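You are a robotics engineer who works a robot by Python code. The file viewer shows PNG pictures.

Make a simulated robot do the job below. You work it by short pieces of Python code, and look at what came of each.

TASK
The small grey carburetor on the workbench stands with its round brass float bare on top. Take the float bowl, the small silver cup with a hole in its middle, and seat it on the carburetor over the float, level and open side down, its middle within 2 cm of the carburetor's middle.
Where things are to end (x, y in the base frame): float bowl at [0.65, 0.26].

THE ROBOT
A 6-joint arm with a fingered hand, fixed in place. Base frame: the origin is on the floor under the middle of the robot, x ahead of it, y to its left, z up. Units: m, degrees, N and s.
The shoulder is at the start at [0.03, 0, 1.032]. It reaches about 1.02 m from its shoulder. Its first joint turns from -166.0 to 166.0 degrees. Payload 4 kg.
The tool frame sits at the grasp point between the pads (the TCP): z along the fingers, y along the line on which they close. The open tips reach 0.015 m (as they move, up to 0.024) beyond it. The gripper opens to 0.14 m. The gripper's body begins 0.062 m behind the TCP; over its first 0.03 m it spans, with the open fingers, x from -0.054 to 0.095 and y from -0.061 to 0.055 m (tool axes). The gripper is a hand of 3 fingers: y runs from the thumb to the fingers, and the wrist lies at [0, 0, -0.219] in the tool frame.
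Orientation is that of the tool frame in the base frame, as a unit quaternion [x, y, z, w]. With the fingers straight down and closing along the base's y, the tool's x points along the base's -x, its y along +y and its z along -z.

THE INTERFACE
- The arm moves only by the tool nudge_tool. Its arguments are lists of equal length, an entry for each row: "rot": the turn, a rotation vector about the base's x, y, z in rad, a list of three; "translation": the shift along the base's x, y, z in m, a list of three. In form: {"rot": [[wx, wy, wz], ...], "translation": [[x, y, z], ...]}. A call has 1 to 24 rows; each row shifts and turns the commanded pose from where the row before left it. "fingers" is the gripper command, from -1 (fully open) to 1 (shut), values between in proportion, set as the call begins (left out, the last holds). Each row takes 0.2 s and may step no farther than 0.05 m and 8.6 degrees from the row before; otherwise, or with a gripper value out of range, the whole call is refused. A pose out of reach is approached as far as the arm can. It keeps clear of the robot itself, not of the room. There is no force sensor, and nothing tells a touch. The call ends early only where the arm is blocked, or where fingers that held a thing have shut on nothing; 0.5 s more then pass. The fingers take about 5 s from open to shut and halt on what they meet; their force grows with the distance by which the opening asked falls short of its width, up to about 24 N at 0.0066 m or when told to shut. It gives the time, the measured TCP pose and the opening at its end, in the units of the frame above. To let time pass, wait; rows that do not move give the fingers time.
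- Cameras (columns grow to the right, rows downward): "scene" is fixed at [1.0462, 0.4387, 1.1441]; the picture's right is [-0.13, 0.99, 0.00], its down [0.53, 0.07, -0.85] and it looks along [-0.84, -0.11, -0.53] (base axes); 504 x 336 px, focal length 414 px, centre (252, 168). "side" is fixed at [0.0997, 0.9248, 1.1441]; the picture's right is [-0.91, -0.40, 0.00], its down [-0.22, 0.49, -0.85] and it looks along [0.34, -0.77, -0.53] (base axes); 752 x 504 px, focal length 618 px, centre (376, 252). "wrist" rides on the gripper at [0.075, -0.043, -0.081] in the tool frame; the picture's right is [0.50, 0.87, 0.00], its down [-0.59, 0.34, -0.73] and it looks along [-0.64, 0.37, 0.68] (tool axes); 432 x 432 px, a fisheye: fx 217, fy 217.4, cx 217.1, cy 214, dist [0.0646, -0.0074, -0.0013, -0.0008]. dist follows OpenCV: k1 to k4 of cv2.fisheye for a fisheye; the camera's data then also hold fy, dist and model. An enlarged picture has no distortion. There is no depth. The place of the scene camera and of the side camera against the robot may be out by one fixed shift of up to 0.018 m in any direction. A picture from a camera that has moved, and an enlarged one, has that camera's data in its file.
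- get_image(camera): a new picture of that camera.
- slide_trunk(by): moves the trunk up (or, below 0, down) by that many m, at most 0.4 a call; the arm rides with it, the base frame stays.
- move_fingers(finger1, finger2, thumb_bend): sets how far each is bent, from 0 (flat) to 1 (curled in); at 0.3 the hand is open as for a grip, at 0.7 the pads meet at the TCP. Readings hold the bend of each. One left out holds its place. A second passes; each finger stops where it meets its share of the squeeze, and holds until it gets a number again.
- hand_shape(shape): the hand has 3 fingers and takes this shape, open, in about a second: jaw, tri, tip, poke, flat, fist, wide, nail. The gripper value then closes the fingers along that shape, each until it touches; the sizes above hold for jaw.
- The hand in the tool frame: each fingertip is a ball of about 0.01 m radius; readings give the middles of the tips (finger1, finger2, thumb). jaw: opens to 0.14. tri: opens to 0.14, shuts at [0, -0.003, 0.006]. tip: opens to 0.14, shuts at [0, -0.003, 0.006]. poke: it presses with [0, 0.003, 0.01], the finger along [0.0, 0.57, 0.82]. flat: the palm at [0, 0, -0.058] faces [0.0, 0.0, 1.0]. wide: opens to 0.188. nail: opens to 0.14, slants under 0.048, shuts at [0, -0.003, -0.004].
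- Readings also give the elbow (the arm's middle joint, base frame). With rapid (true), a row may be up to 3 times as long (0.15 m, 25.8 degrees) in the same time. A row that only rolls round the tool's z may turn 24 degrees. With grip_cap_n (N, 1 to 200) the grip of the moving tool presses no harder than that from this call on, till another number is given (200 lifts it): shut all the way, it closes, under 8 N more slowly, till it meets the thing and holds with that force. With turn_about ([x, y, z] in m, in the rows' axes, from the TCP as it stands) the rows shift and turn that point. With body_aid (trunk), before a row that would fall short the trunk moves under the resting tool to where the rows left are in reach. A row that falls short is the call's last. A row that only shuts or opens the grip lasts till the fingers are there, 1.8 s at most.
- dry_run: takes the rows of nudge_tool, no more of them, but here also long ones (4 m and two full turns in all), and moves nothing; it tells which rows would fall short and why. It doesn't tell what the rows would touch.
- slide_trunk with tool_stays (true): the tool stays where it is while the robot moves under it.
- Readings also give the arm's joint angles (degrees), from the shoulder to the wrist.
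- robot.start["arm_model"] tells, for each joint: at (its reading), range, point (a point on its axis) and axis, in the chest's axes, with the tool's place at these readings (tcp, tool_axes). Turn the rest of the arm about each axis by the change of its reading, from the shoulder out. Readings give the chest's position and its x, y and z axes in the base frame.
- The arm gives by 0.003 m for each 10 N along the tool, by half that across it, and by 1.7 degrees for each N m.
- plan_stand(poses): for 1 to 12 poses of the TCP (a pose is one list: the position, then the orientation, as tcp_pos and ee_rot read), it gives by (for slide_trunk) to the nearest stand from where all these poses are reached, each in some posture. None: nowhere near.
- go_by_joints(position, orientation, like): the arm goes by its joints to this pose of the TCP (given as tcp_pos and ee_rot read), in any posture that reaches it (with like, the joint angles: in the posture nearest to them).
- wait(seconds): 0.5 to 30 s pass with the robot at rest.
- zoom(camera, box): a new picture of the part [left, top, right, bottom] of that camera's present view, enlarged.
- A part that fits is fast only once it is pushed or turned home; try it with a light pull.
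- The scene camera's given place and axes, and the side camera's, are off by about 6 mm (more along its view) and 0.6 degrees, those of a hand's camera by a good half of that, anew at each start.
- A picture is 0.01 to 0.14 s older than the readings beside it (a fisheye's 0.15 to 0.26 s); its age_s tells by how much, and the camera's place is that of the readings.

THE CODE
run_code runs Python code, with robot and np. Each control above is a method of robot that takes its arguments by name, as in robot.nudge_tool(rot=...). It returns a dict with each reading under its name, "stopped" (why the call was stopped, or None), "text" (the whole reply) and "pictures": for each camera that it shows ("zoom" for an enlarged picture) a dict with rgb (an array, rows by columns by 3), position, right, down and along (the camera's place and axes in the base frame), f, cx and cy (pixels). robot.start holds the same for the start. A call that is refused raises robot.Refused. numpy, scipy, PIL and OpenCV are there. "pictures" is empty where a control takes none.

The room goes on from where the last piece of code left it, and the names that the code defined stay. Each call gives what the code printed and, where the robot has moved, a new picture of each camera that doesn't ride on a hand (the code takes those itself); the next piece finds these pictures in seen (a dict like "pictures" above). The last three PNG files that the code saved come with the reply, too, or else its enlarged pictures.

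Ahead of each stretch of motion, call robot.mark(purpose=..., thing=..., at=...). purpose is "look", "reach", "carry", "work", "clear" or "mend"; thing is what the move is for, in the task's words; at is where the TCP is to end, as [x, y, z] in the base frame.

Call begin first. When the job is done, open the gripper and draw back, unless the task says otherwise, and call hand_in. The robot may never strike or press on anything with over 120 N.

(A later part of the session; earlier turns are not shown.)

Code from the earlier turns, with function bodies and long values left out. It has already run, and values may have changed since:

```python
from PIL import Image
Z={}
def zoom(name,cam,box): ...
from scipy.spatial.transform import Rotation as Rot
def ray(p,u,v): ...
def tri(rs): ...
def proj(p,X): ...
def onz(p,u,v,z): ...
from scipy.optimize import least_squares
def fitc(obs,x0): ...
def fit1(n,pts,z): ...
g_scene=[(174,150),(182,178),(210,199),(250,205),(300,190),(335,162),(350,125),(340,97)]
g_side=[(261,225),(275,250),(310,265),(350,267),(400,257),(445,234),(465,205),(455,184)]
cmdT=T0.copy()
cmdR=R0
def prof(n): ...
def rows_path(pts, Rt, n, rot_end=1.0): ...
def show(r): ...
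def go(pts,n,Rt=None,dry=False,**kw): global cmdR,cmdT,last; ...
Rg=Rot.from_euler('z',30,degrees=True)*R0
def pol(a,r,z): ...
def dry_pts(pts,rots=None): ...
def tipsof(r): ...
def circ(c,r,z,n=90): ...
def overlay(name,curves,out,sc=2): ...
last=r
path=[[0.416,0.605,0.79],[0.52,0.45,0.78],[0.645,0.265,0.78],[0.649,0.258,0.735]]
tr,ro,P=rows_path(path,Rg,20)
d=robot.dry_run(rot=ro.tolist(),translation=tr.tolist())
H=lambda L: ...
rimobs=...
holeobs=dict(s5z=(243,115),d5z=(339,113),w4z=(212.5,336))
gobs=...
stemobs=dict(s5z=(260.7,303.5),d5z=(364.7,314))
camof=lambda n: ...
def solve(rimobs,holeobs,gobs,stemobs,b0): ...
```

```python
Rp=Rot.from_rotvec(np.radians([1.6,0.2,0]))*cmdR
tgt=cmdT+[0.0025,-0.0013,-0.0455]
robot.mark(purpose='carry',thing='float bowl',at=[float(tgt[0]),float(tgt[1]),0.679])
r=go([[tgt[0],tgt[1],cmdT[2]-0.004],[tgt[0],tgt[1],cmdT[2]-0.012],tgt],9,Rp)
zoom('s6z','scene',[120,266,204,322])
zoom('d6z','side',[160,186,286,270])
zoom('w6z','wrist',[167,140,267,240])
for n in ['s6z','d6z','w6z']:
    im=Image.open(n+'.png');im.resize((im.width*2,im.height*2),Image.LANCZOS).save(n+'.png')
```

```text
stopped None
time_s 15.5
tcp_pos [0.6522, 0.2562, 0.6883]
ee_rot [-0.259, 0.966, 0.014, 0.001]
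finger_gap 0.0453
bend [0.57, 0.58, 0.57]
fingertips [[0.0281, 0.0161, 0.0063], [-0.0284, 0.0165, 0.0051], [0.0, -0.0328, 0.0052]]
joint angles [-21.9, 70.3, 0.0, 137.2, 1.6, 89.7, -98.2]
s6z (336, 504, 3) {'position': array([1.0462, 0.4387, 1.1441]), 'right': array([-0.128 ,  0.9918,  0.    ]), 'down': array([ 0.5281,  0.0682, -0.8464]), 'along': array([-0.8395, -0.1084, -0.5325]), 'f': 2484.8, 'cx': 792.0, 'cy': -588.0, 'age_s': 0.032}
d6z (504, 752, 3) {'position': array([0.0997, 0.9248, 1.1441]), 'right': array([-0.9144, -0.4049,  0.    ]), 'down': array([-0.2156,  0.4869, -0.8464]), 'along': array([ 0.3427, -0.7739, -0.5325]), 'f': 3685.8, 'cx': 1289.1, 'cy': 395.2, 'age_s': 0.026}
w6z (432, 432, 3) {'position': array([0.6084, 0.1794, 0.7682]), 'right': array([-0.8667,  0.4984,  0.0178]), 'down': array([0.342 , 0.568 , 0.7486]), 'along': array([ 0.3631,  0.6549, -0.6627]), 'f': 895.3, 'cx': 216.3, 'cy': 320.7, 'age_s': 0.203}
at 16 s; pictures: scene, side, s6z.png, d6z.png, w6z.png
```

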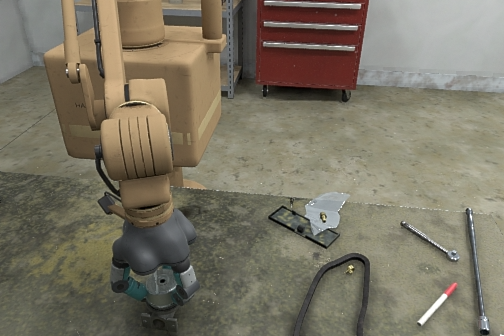

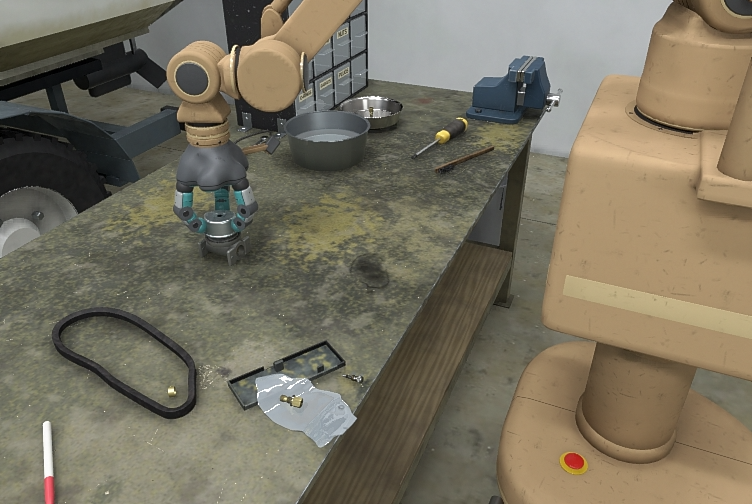

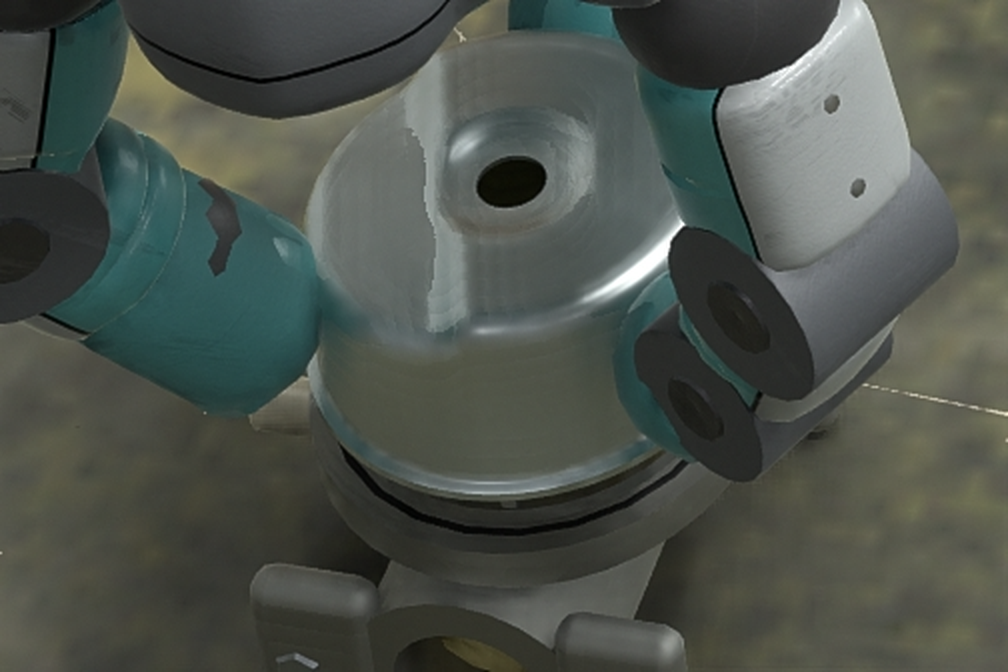

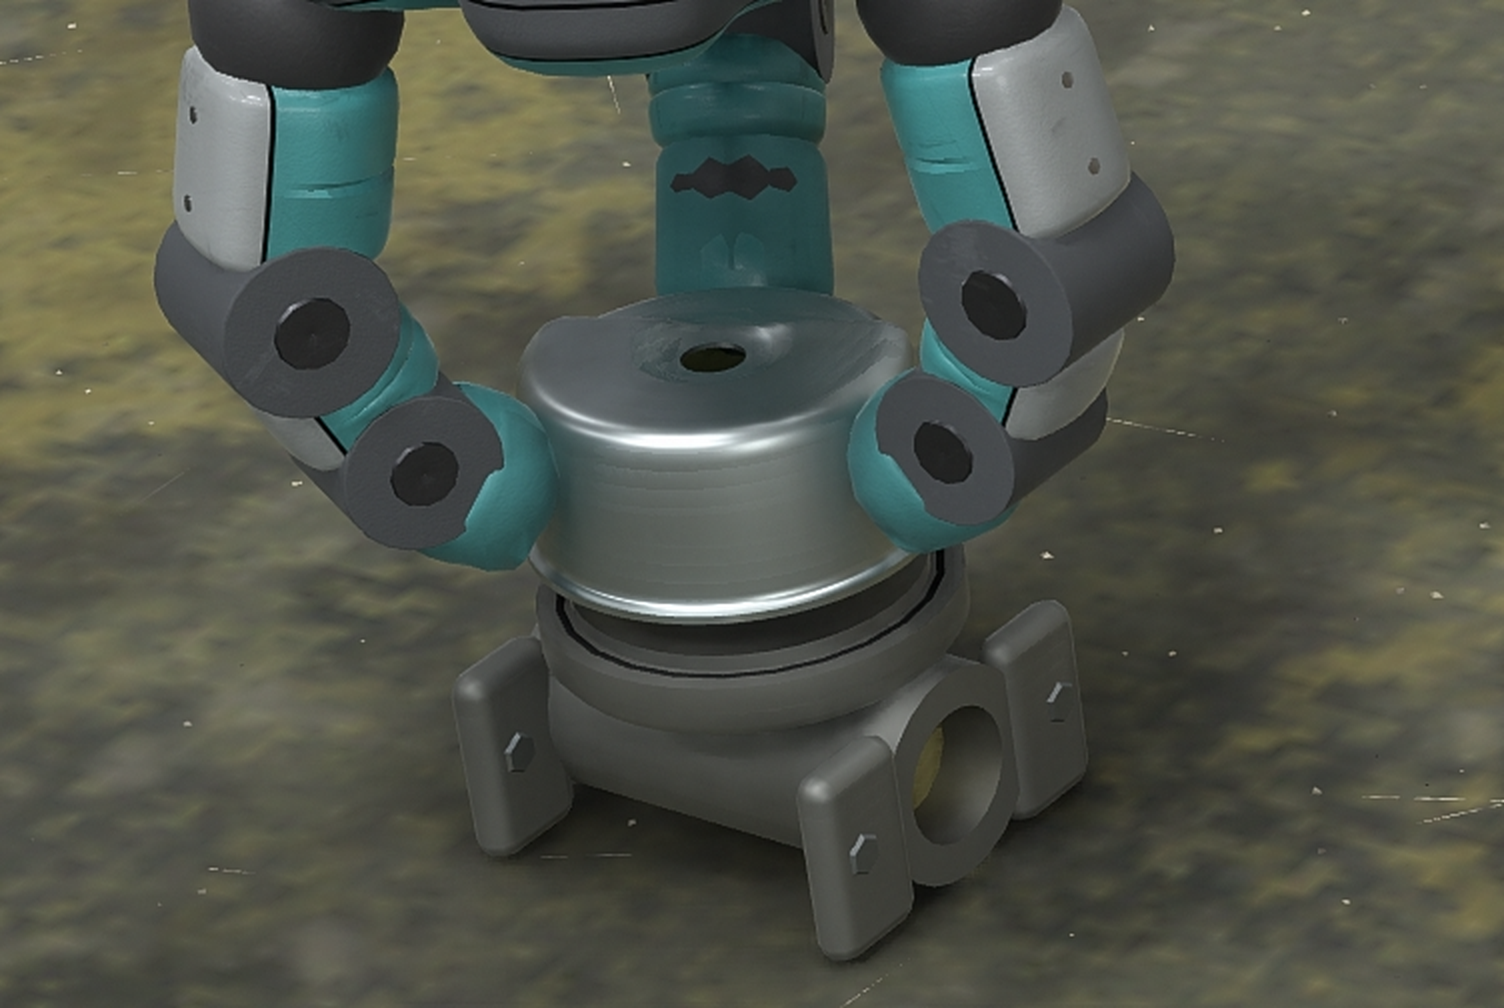

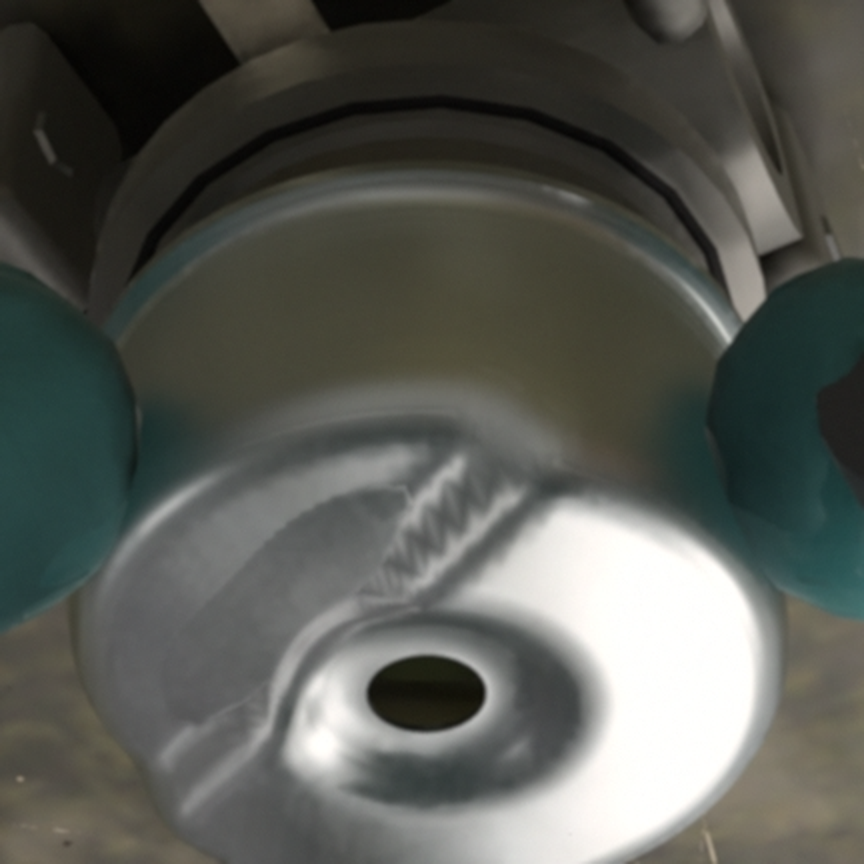

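```python
rimobs=dict(s6z=H([(307,375),(322,422),(365,467),(430,494),(500,501),(570,493),(630,470),(665,448)]),
 d6z=H([(529,562),(555,592),(615,615),(695,624),(775,616),(850,593),(910,560)]),
 w6z=H([(105,322),(150,263),(230,207),(320,177),(430,167),(550,180),(640,215),(700,262),(742,320)]))
holeobs=dict(s6z=(255.5,90.7),d6z=(356.5,178.5),w6z=(213.2,346.5))
gobs=dict(c_scene=g_scene,c_side=g_side,d6z=H([(560,600),(575,636),(620,663),(700,676),(790,666),(870,637),(925,596),(941,560)]),
 s6z=H([(345,452),(378,493),(435,522),(503,532),(572,523),(640,496),(685,462)]),
 w6z=H([(137,270),(158,232),(200,182),(272,136),(355,110),(443,102),(528,114),(605,146),(670,195),(712,255)]))
x=solve(rimobs,holeobs,gobs,stemobs,[0.654,0.26,0.666])
```

```text
bowl [0.6548 0.2621 0.6657] tilt deg [-0.6 -0.3] carb [0.6539 0.2615 0.6569]
carb-bowl mm [-0.9 -0.6 -8.8] +- [0.2 0.2 0.2]
[-0.0007  0.0013 -0.0073  0.     -0.0013  0.0018  0.      0.      0.0003] [0.0267 0.0246 0.0238 0.0208] rms 0.7237419844968355
at 16 s; pictures: none, as the robot has not moved
```

```python
tgt=cmdT+[-0.0009,-0.0006,-0.0105]
robot.mark(purpose='carry',thing='float bowl',at=[float(v) for v in tgt])
r=go([[tgt[0],tgt[1],cmdT[2]-0.001],tgt],5)
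zoom('s7z','scene',[120,266,204,322])
zoom('d7z','side',[160,186,286,270])
zoom('w7z','wrist',[167,140,267,240])
for n in ['s7z','d7z','w7z']:
    im=Image.open(n+'.png');im.resize((im.width*2,im.height*2),Image.LANCZOS).save(n+'.png')
print(cmdT)
```

```text
stopped None
time_s 16.8
tcp_pos [0.6524, 0.2556, 0.6786]
ee_rot [-0.259, 0.966, 0.014, 0.001]
finger_gap 0.0453
bend [0.57, 0.58, 0.57]
fingertips [[0.0281, 0.0161, 0.0063], [-0.0284, 0.0165, 0.0051], [0.0, -0.0328, 0.0052]]
joint angles [-21.8, 71.4, 0.0, 137.8, 1.6, 89.7, -98.2]
s7z (336, 504, 3) {'position': array([1.0462, 0.4387, 1.1441]), 'right': array([-0.128 ,  0.9918,  0.    ]), 'down': array([ 0.5281,  0.0682, -0.8464]), 'along': array([-0.8395, -0.1084, -0.5325]), 'f': 2484.8, 'cx': 792.0, 'cy': -588.0, 'age_s': 0.035}
d7z (504, 752, 3) {'position': array([0.0997, 0.9248, 1.1441]), 'right': array([-0.9144, -0.4049,  0.    ]), 'down': array([-0.2156,  0.4869, -0.8464]), 'along': array([ 0.3427, -0.7739, -0.5325]), 'f': 3685.8, 'cx': 1289.1, 'cy': 395.2, 'age_s': 0.029}
w7z (432, 432, 3) {'position': array([0.6077, 0.1764, 0.7597]), 'right': array([-0.8663,  0.4993,  0.0184]), 'down': array([0.3431, 0.5676, 0.7485]), 'along': array([ 0.3632,  0.6546, -0.6629]), 'f': 895.3, 'cx': 216.3, 'cy': 320.7, 'age_s': 0.206}
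[0.6506 0.2561 0.679 ]
at 17 s; pictures: scene, side, s7z.png, d7z.png, w7z.png
```

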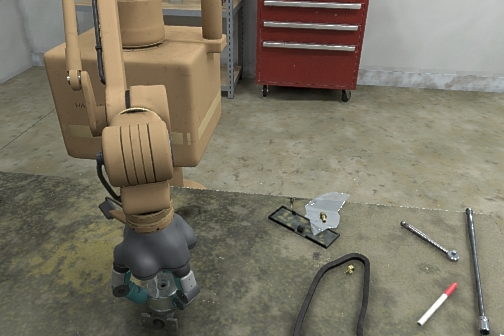

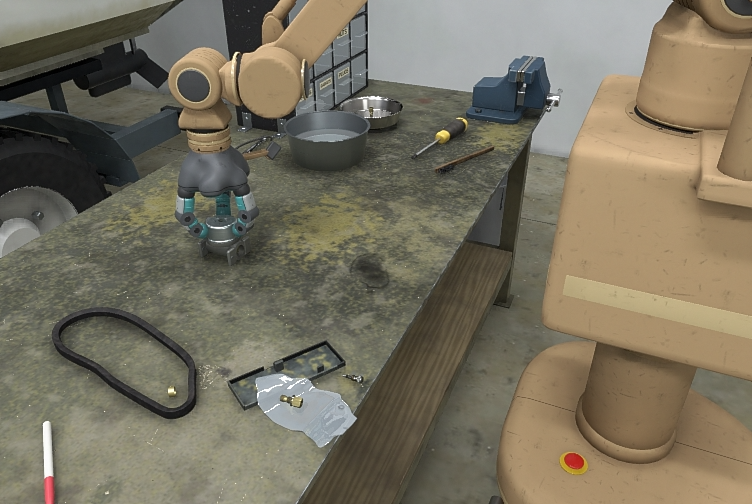

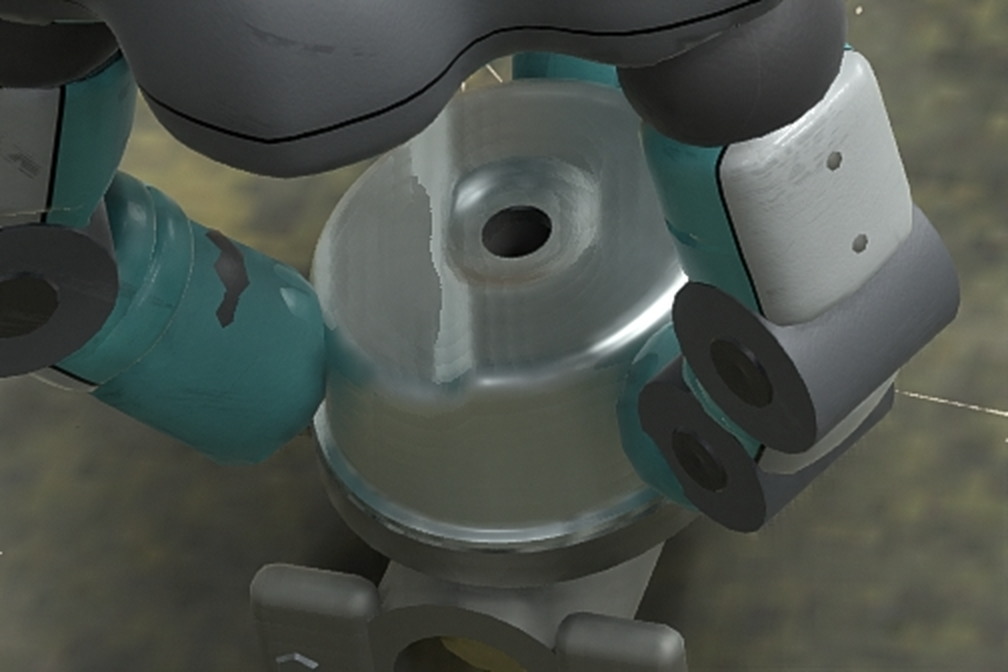

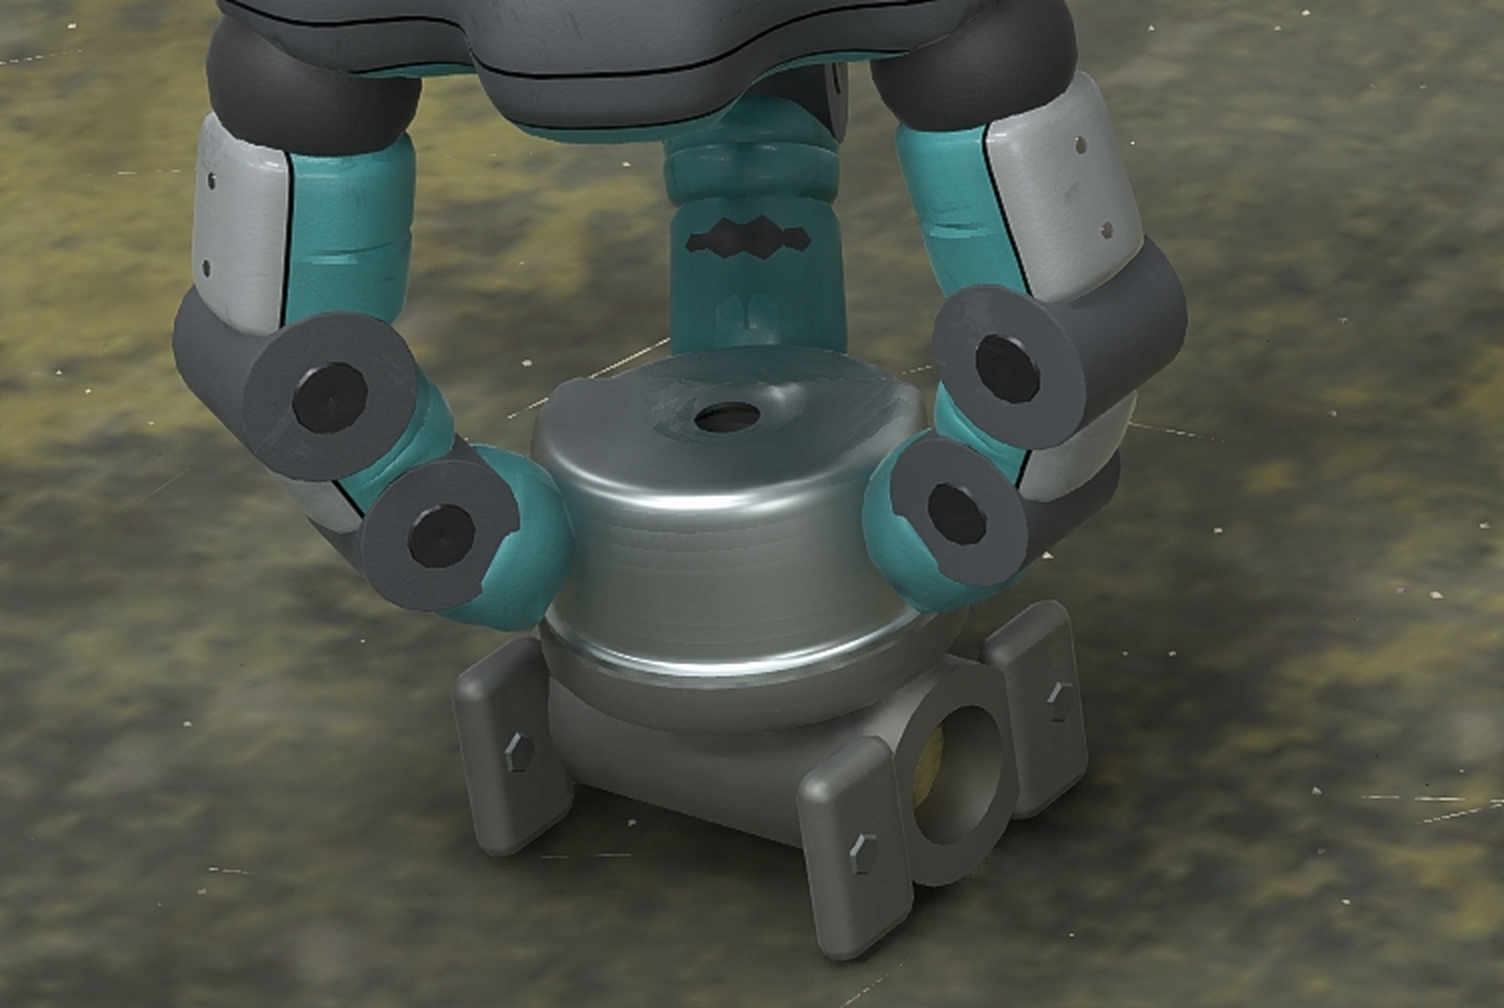

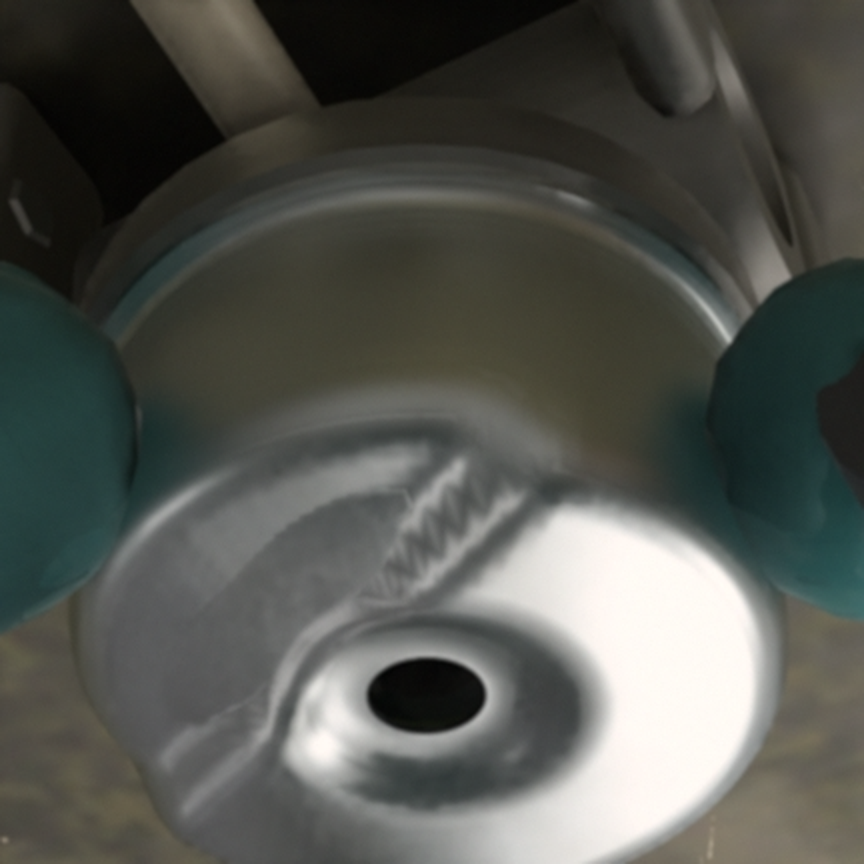

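```python
end=[0.635,0.250,0.82]
robot.mark(purpose='clear',thing='float bowl',at=end)
r=robot.nudge_tool(rot=[[0,0,0]],translation=[[0,0,0]],fingers=-0.15);show(r)
assert r['finger_gap']>0.065
r=go([[cmdT[0],cmdT[1],0.78],end],8,fingers=-1)
zoom('s8z','scene',[130,270,196,336])
zoom('d8z','side',[185,200,265,280])
zoom('w8z','wrist',[172,85,262,175])
```

```text
stopped None
time_s 18.4
tcp_pos [0.6525, 0.2554, 0.6781]
ee_rot [-0.259, 0.966, 0.014, 0.001]
finger_gap 0.0792
bend [0.47, 0.47, 0.47]
fingertips [[0.0427, 0.0252, 0.006], [-0.0433, 0.0251, 0.0049], [-0.0006, -0.0502, 0.0055]]
joint angles [-21.8, 71.5, 0.0, 137.9, 1.6, 89.7, -98.2]
stopped None
time_s 20.4
tcp_pos [0.6354, 0.249, 0.8191]
ee_rot [-0.259, 0.966, 0.014, 0.002]
finger_gap 0.1396
bend [0.3, 0.3, 0.3]
fingertips [[0.0696, 0.0394, 0.0053], [-0.0705, 0.0402, 0.0064], [0.0003, -0.0808, 0.0059]]
joint angles [-21.8, 53.1, 0.0, 129.0, 1.6, 89.7, -98.2]
s8z (336, 504, 3) {'position': array([1.0462, 0.4387, 1.1441]), 'right': array([-0.128 ,  0.9918,  0.    ]), 'down': array([ 0.5281,  0.0682, -0.8464]), 'along': array([-0.8395, -0.1084, -0.5325]), 'f': 2108.3, 'cx': 705.1, 'cy': -519.3, 'age_s': 0.045}
d8z (504, 752, 3) {'position': array([0.0997, 0.9248, 1.1441]), 'right': array([-0.9144, -0.4049,  0.    ]), 'down': array([-0.2156,  0.4869, -0.8464]), 'along': array([ 0.3427, -0.7739, -0.5325]), 'f': 3890.7, 'cx': 1327.3, 'cy': 327.6, 'age_s': 0.039}
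w8z (432, 432, 3) {'position': array([0.5912, 0.1702, 0.9002]), 'right': array([-0.8662,  0.4995,  0.0188]), 'down': array([0.343 , 0.5665, 0.7493]), 'along': array([ 0.3635,  0.6555, -0.662 ]), 'f': 891.1, 'cx': 216.3, 'cy': 592.9, 'age_s': 0.182}
at 20 s; pictures: scene, side, s8z.png, d8z.png, w8z.png
```

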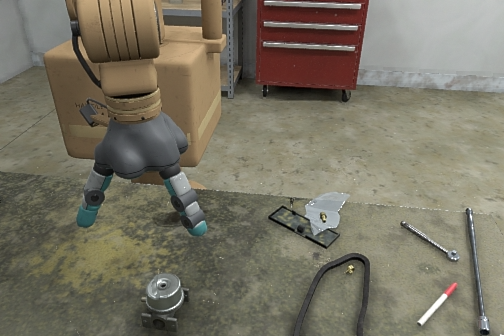

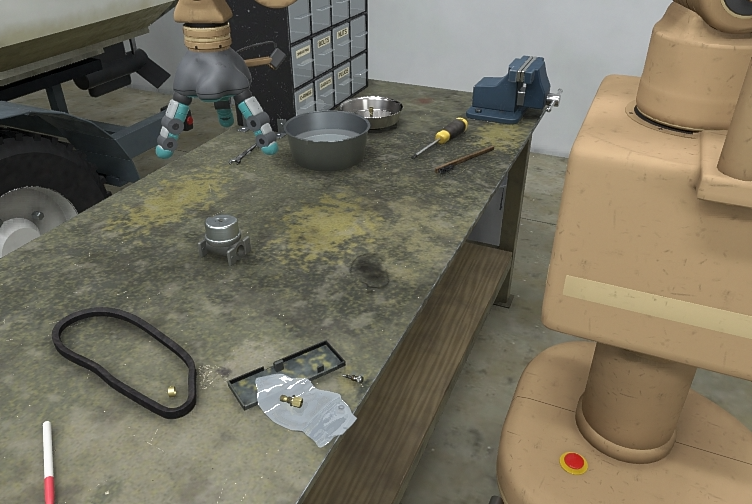

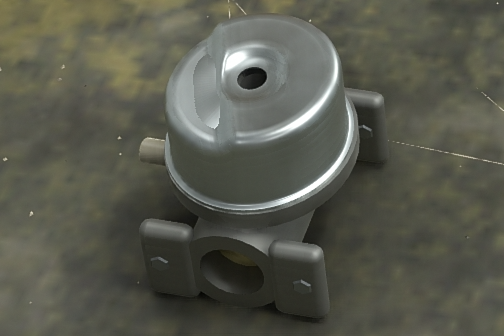

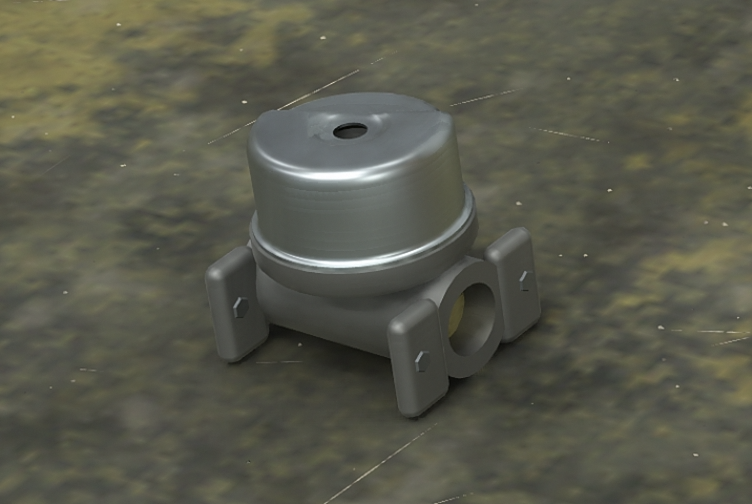

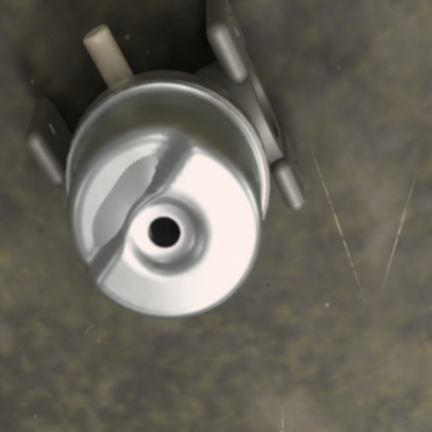

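```python
h=tri([ray(Z['s8z'],252,78),ray(Z['d8z'],350,130)])[0];st=tri([ray(Z['c_scene'],255.5,82),ray(Z['c_side'],352,141)])[0]
print(h,(h-st)*1000)
```

```text
[0.6522519  0.26080266 0.68138435] [ 0.72899318 -0.59352663  2.4924347 ]
at 20 s; pictures: none, as the robot has not moved
```

Request:
hand_in()

```text
Handed in.
```

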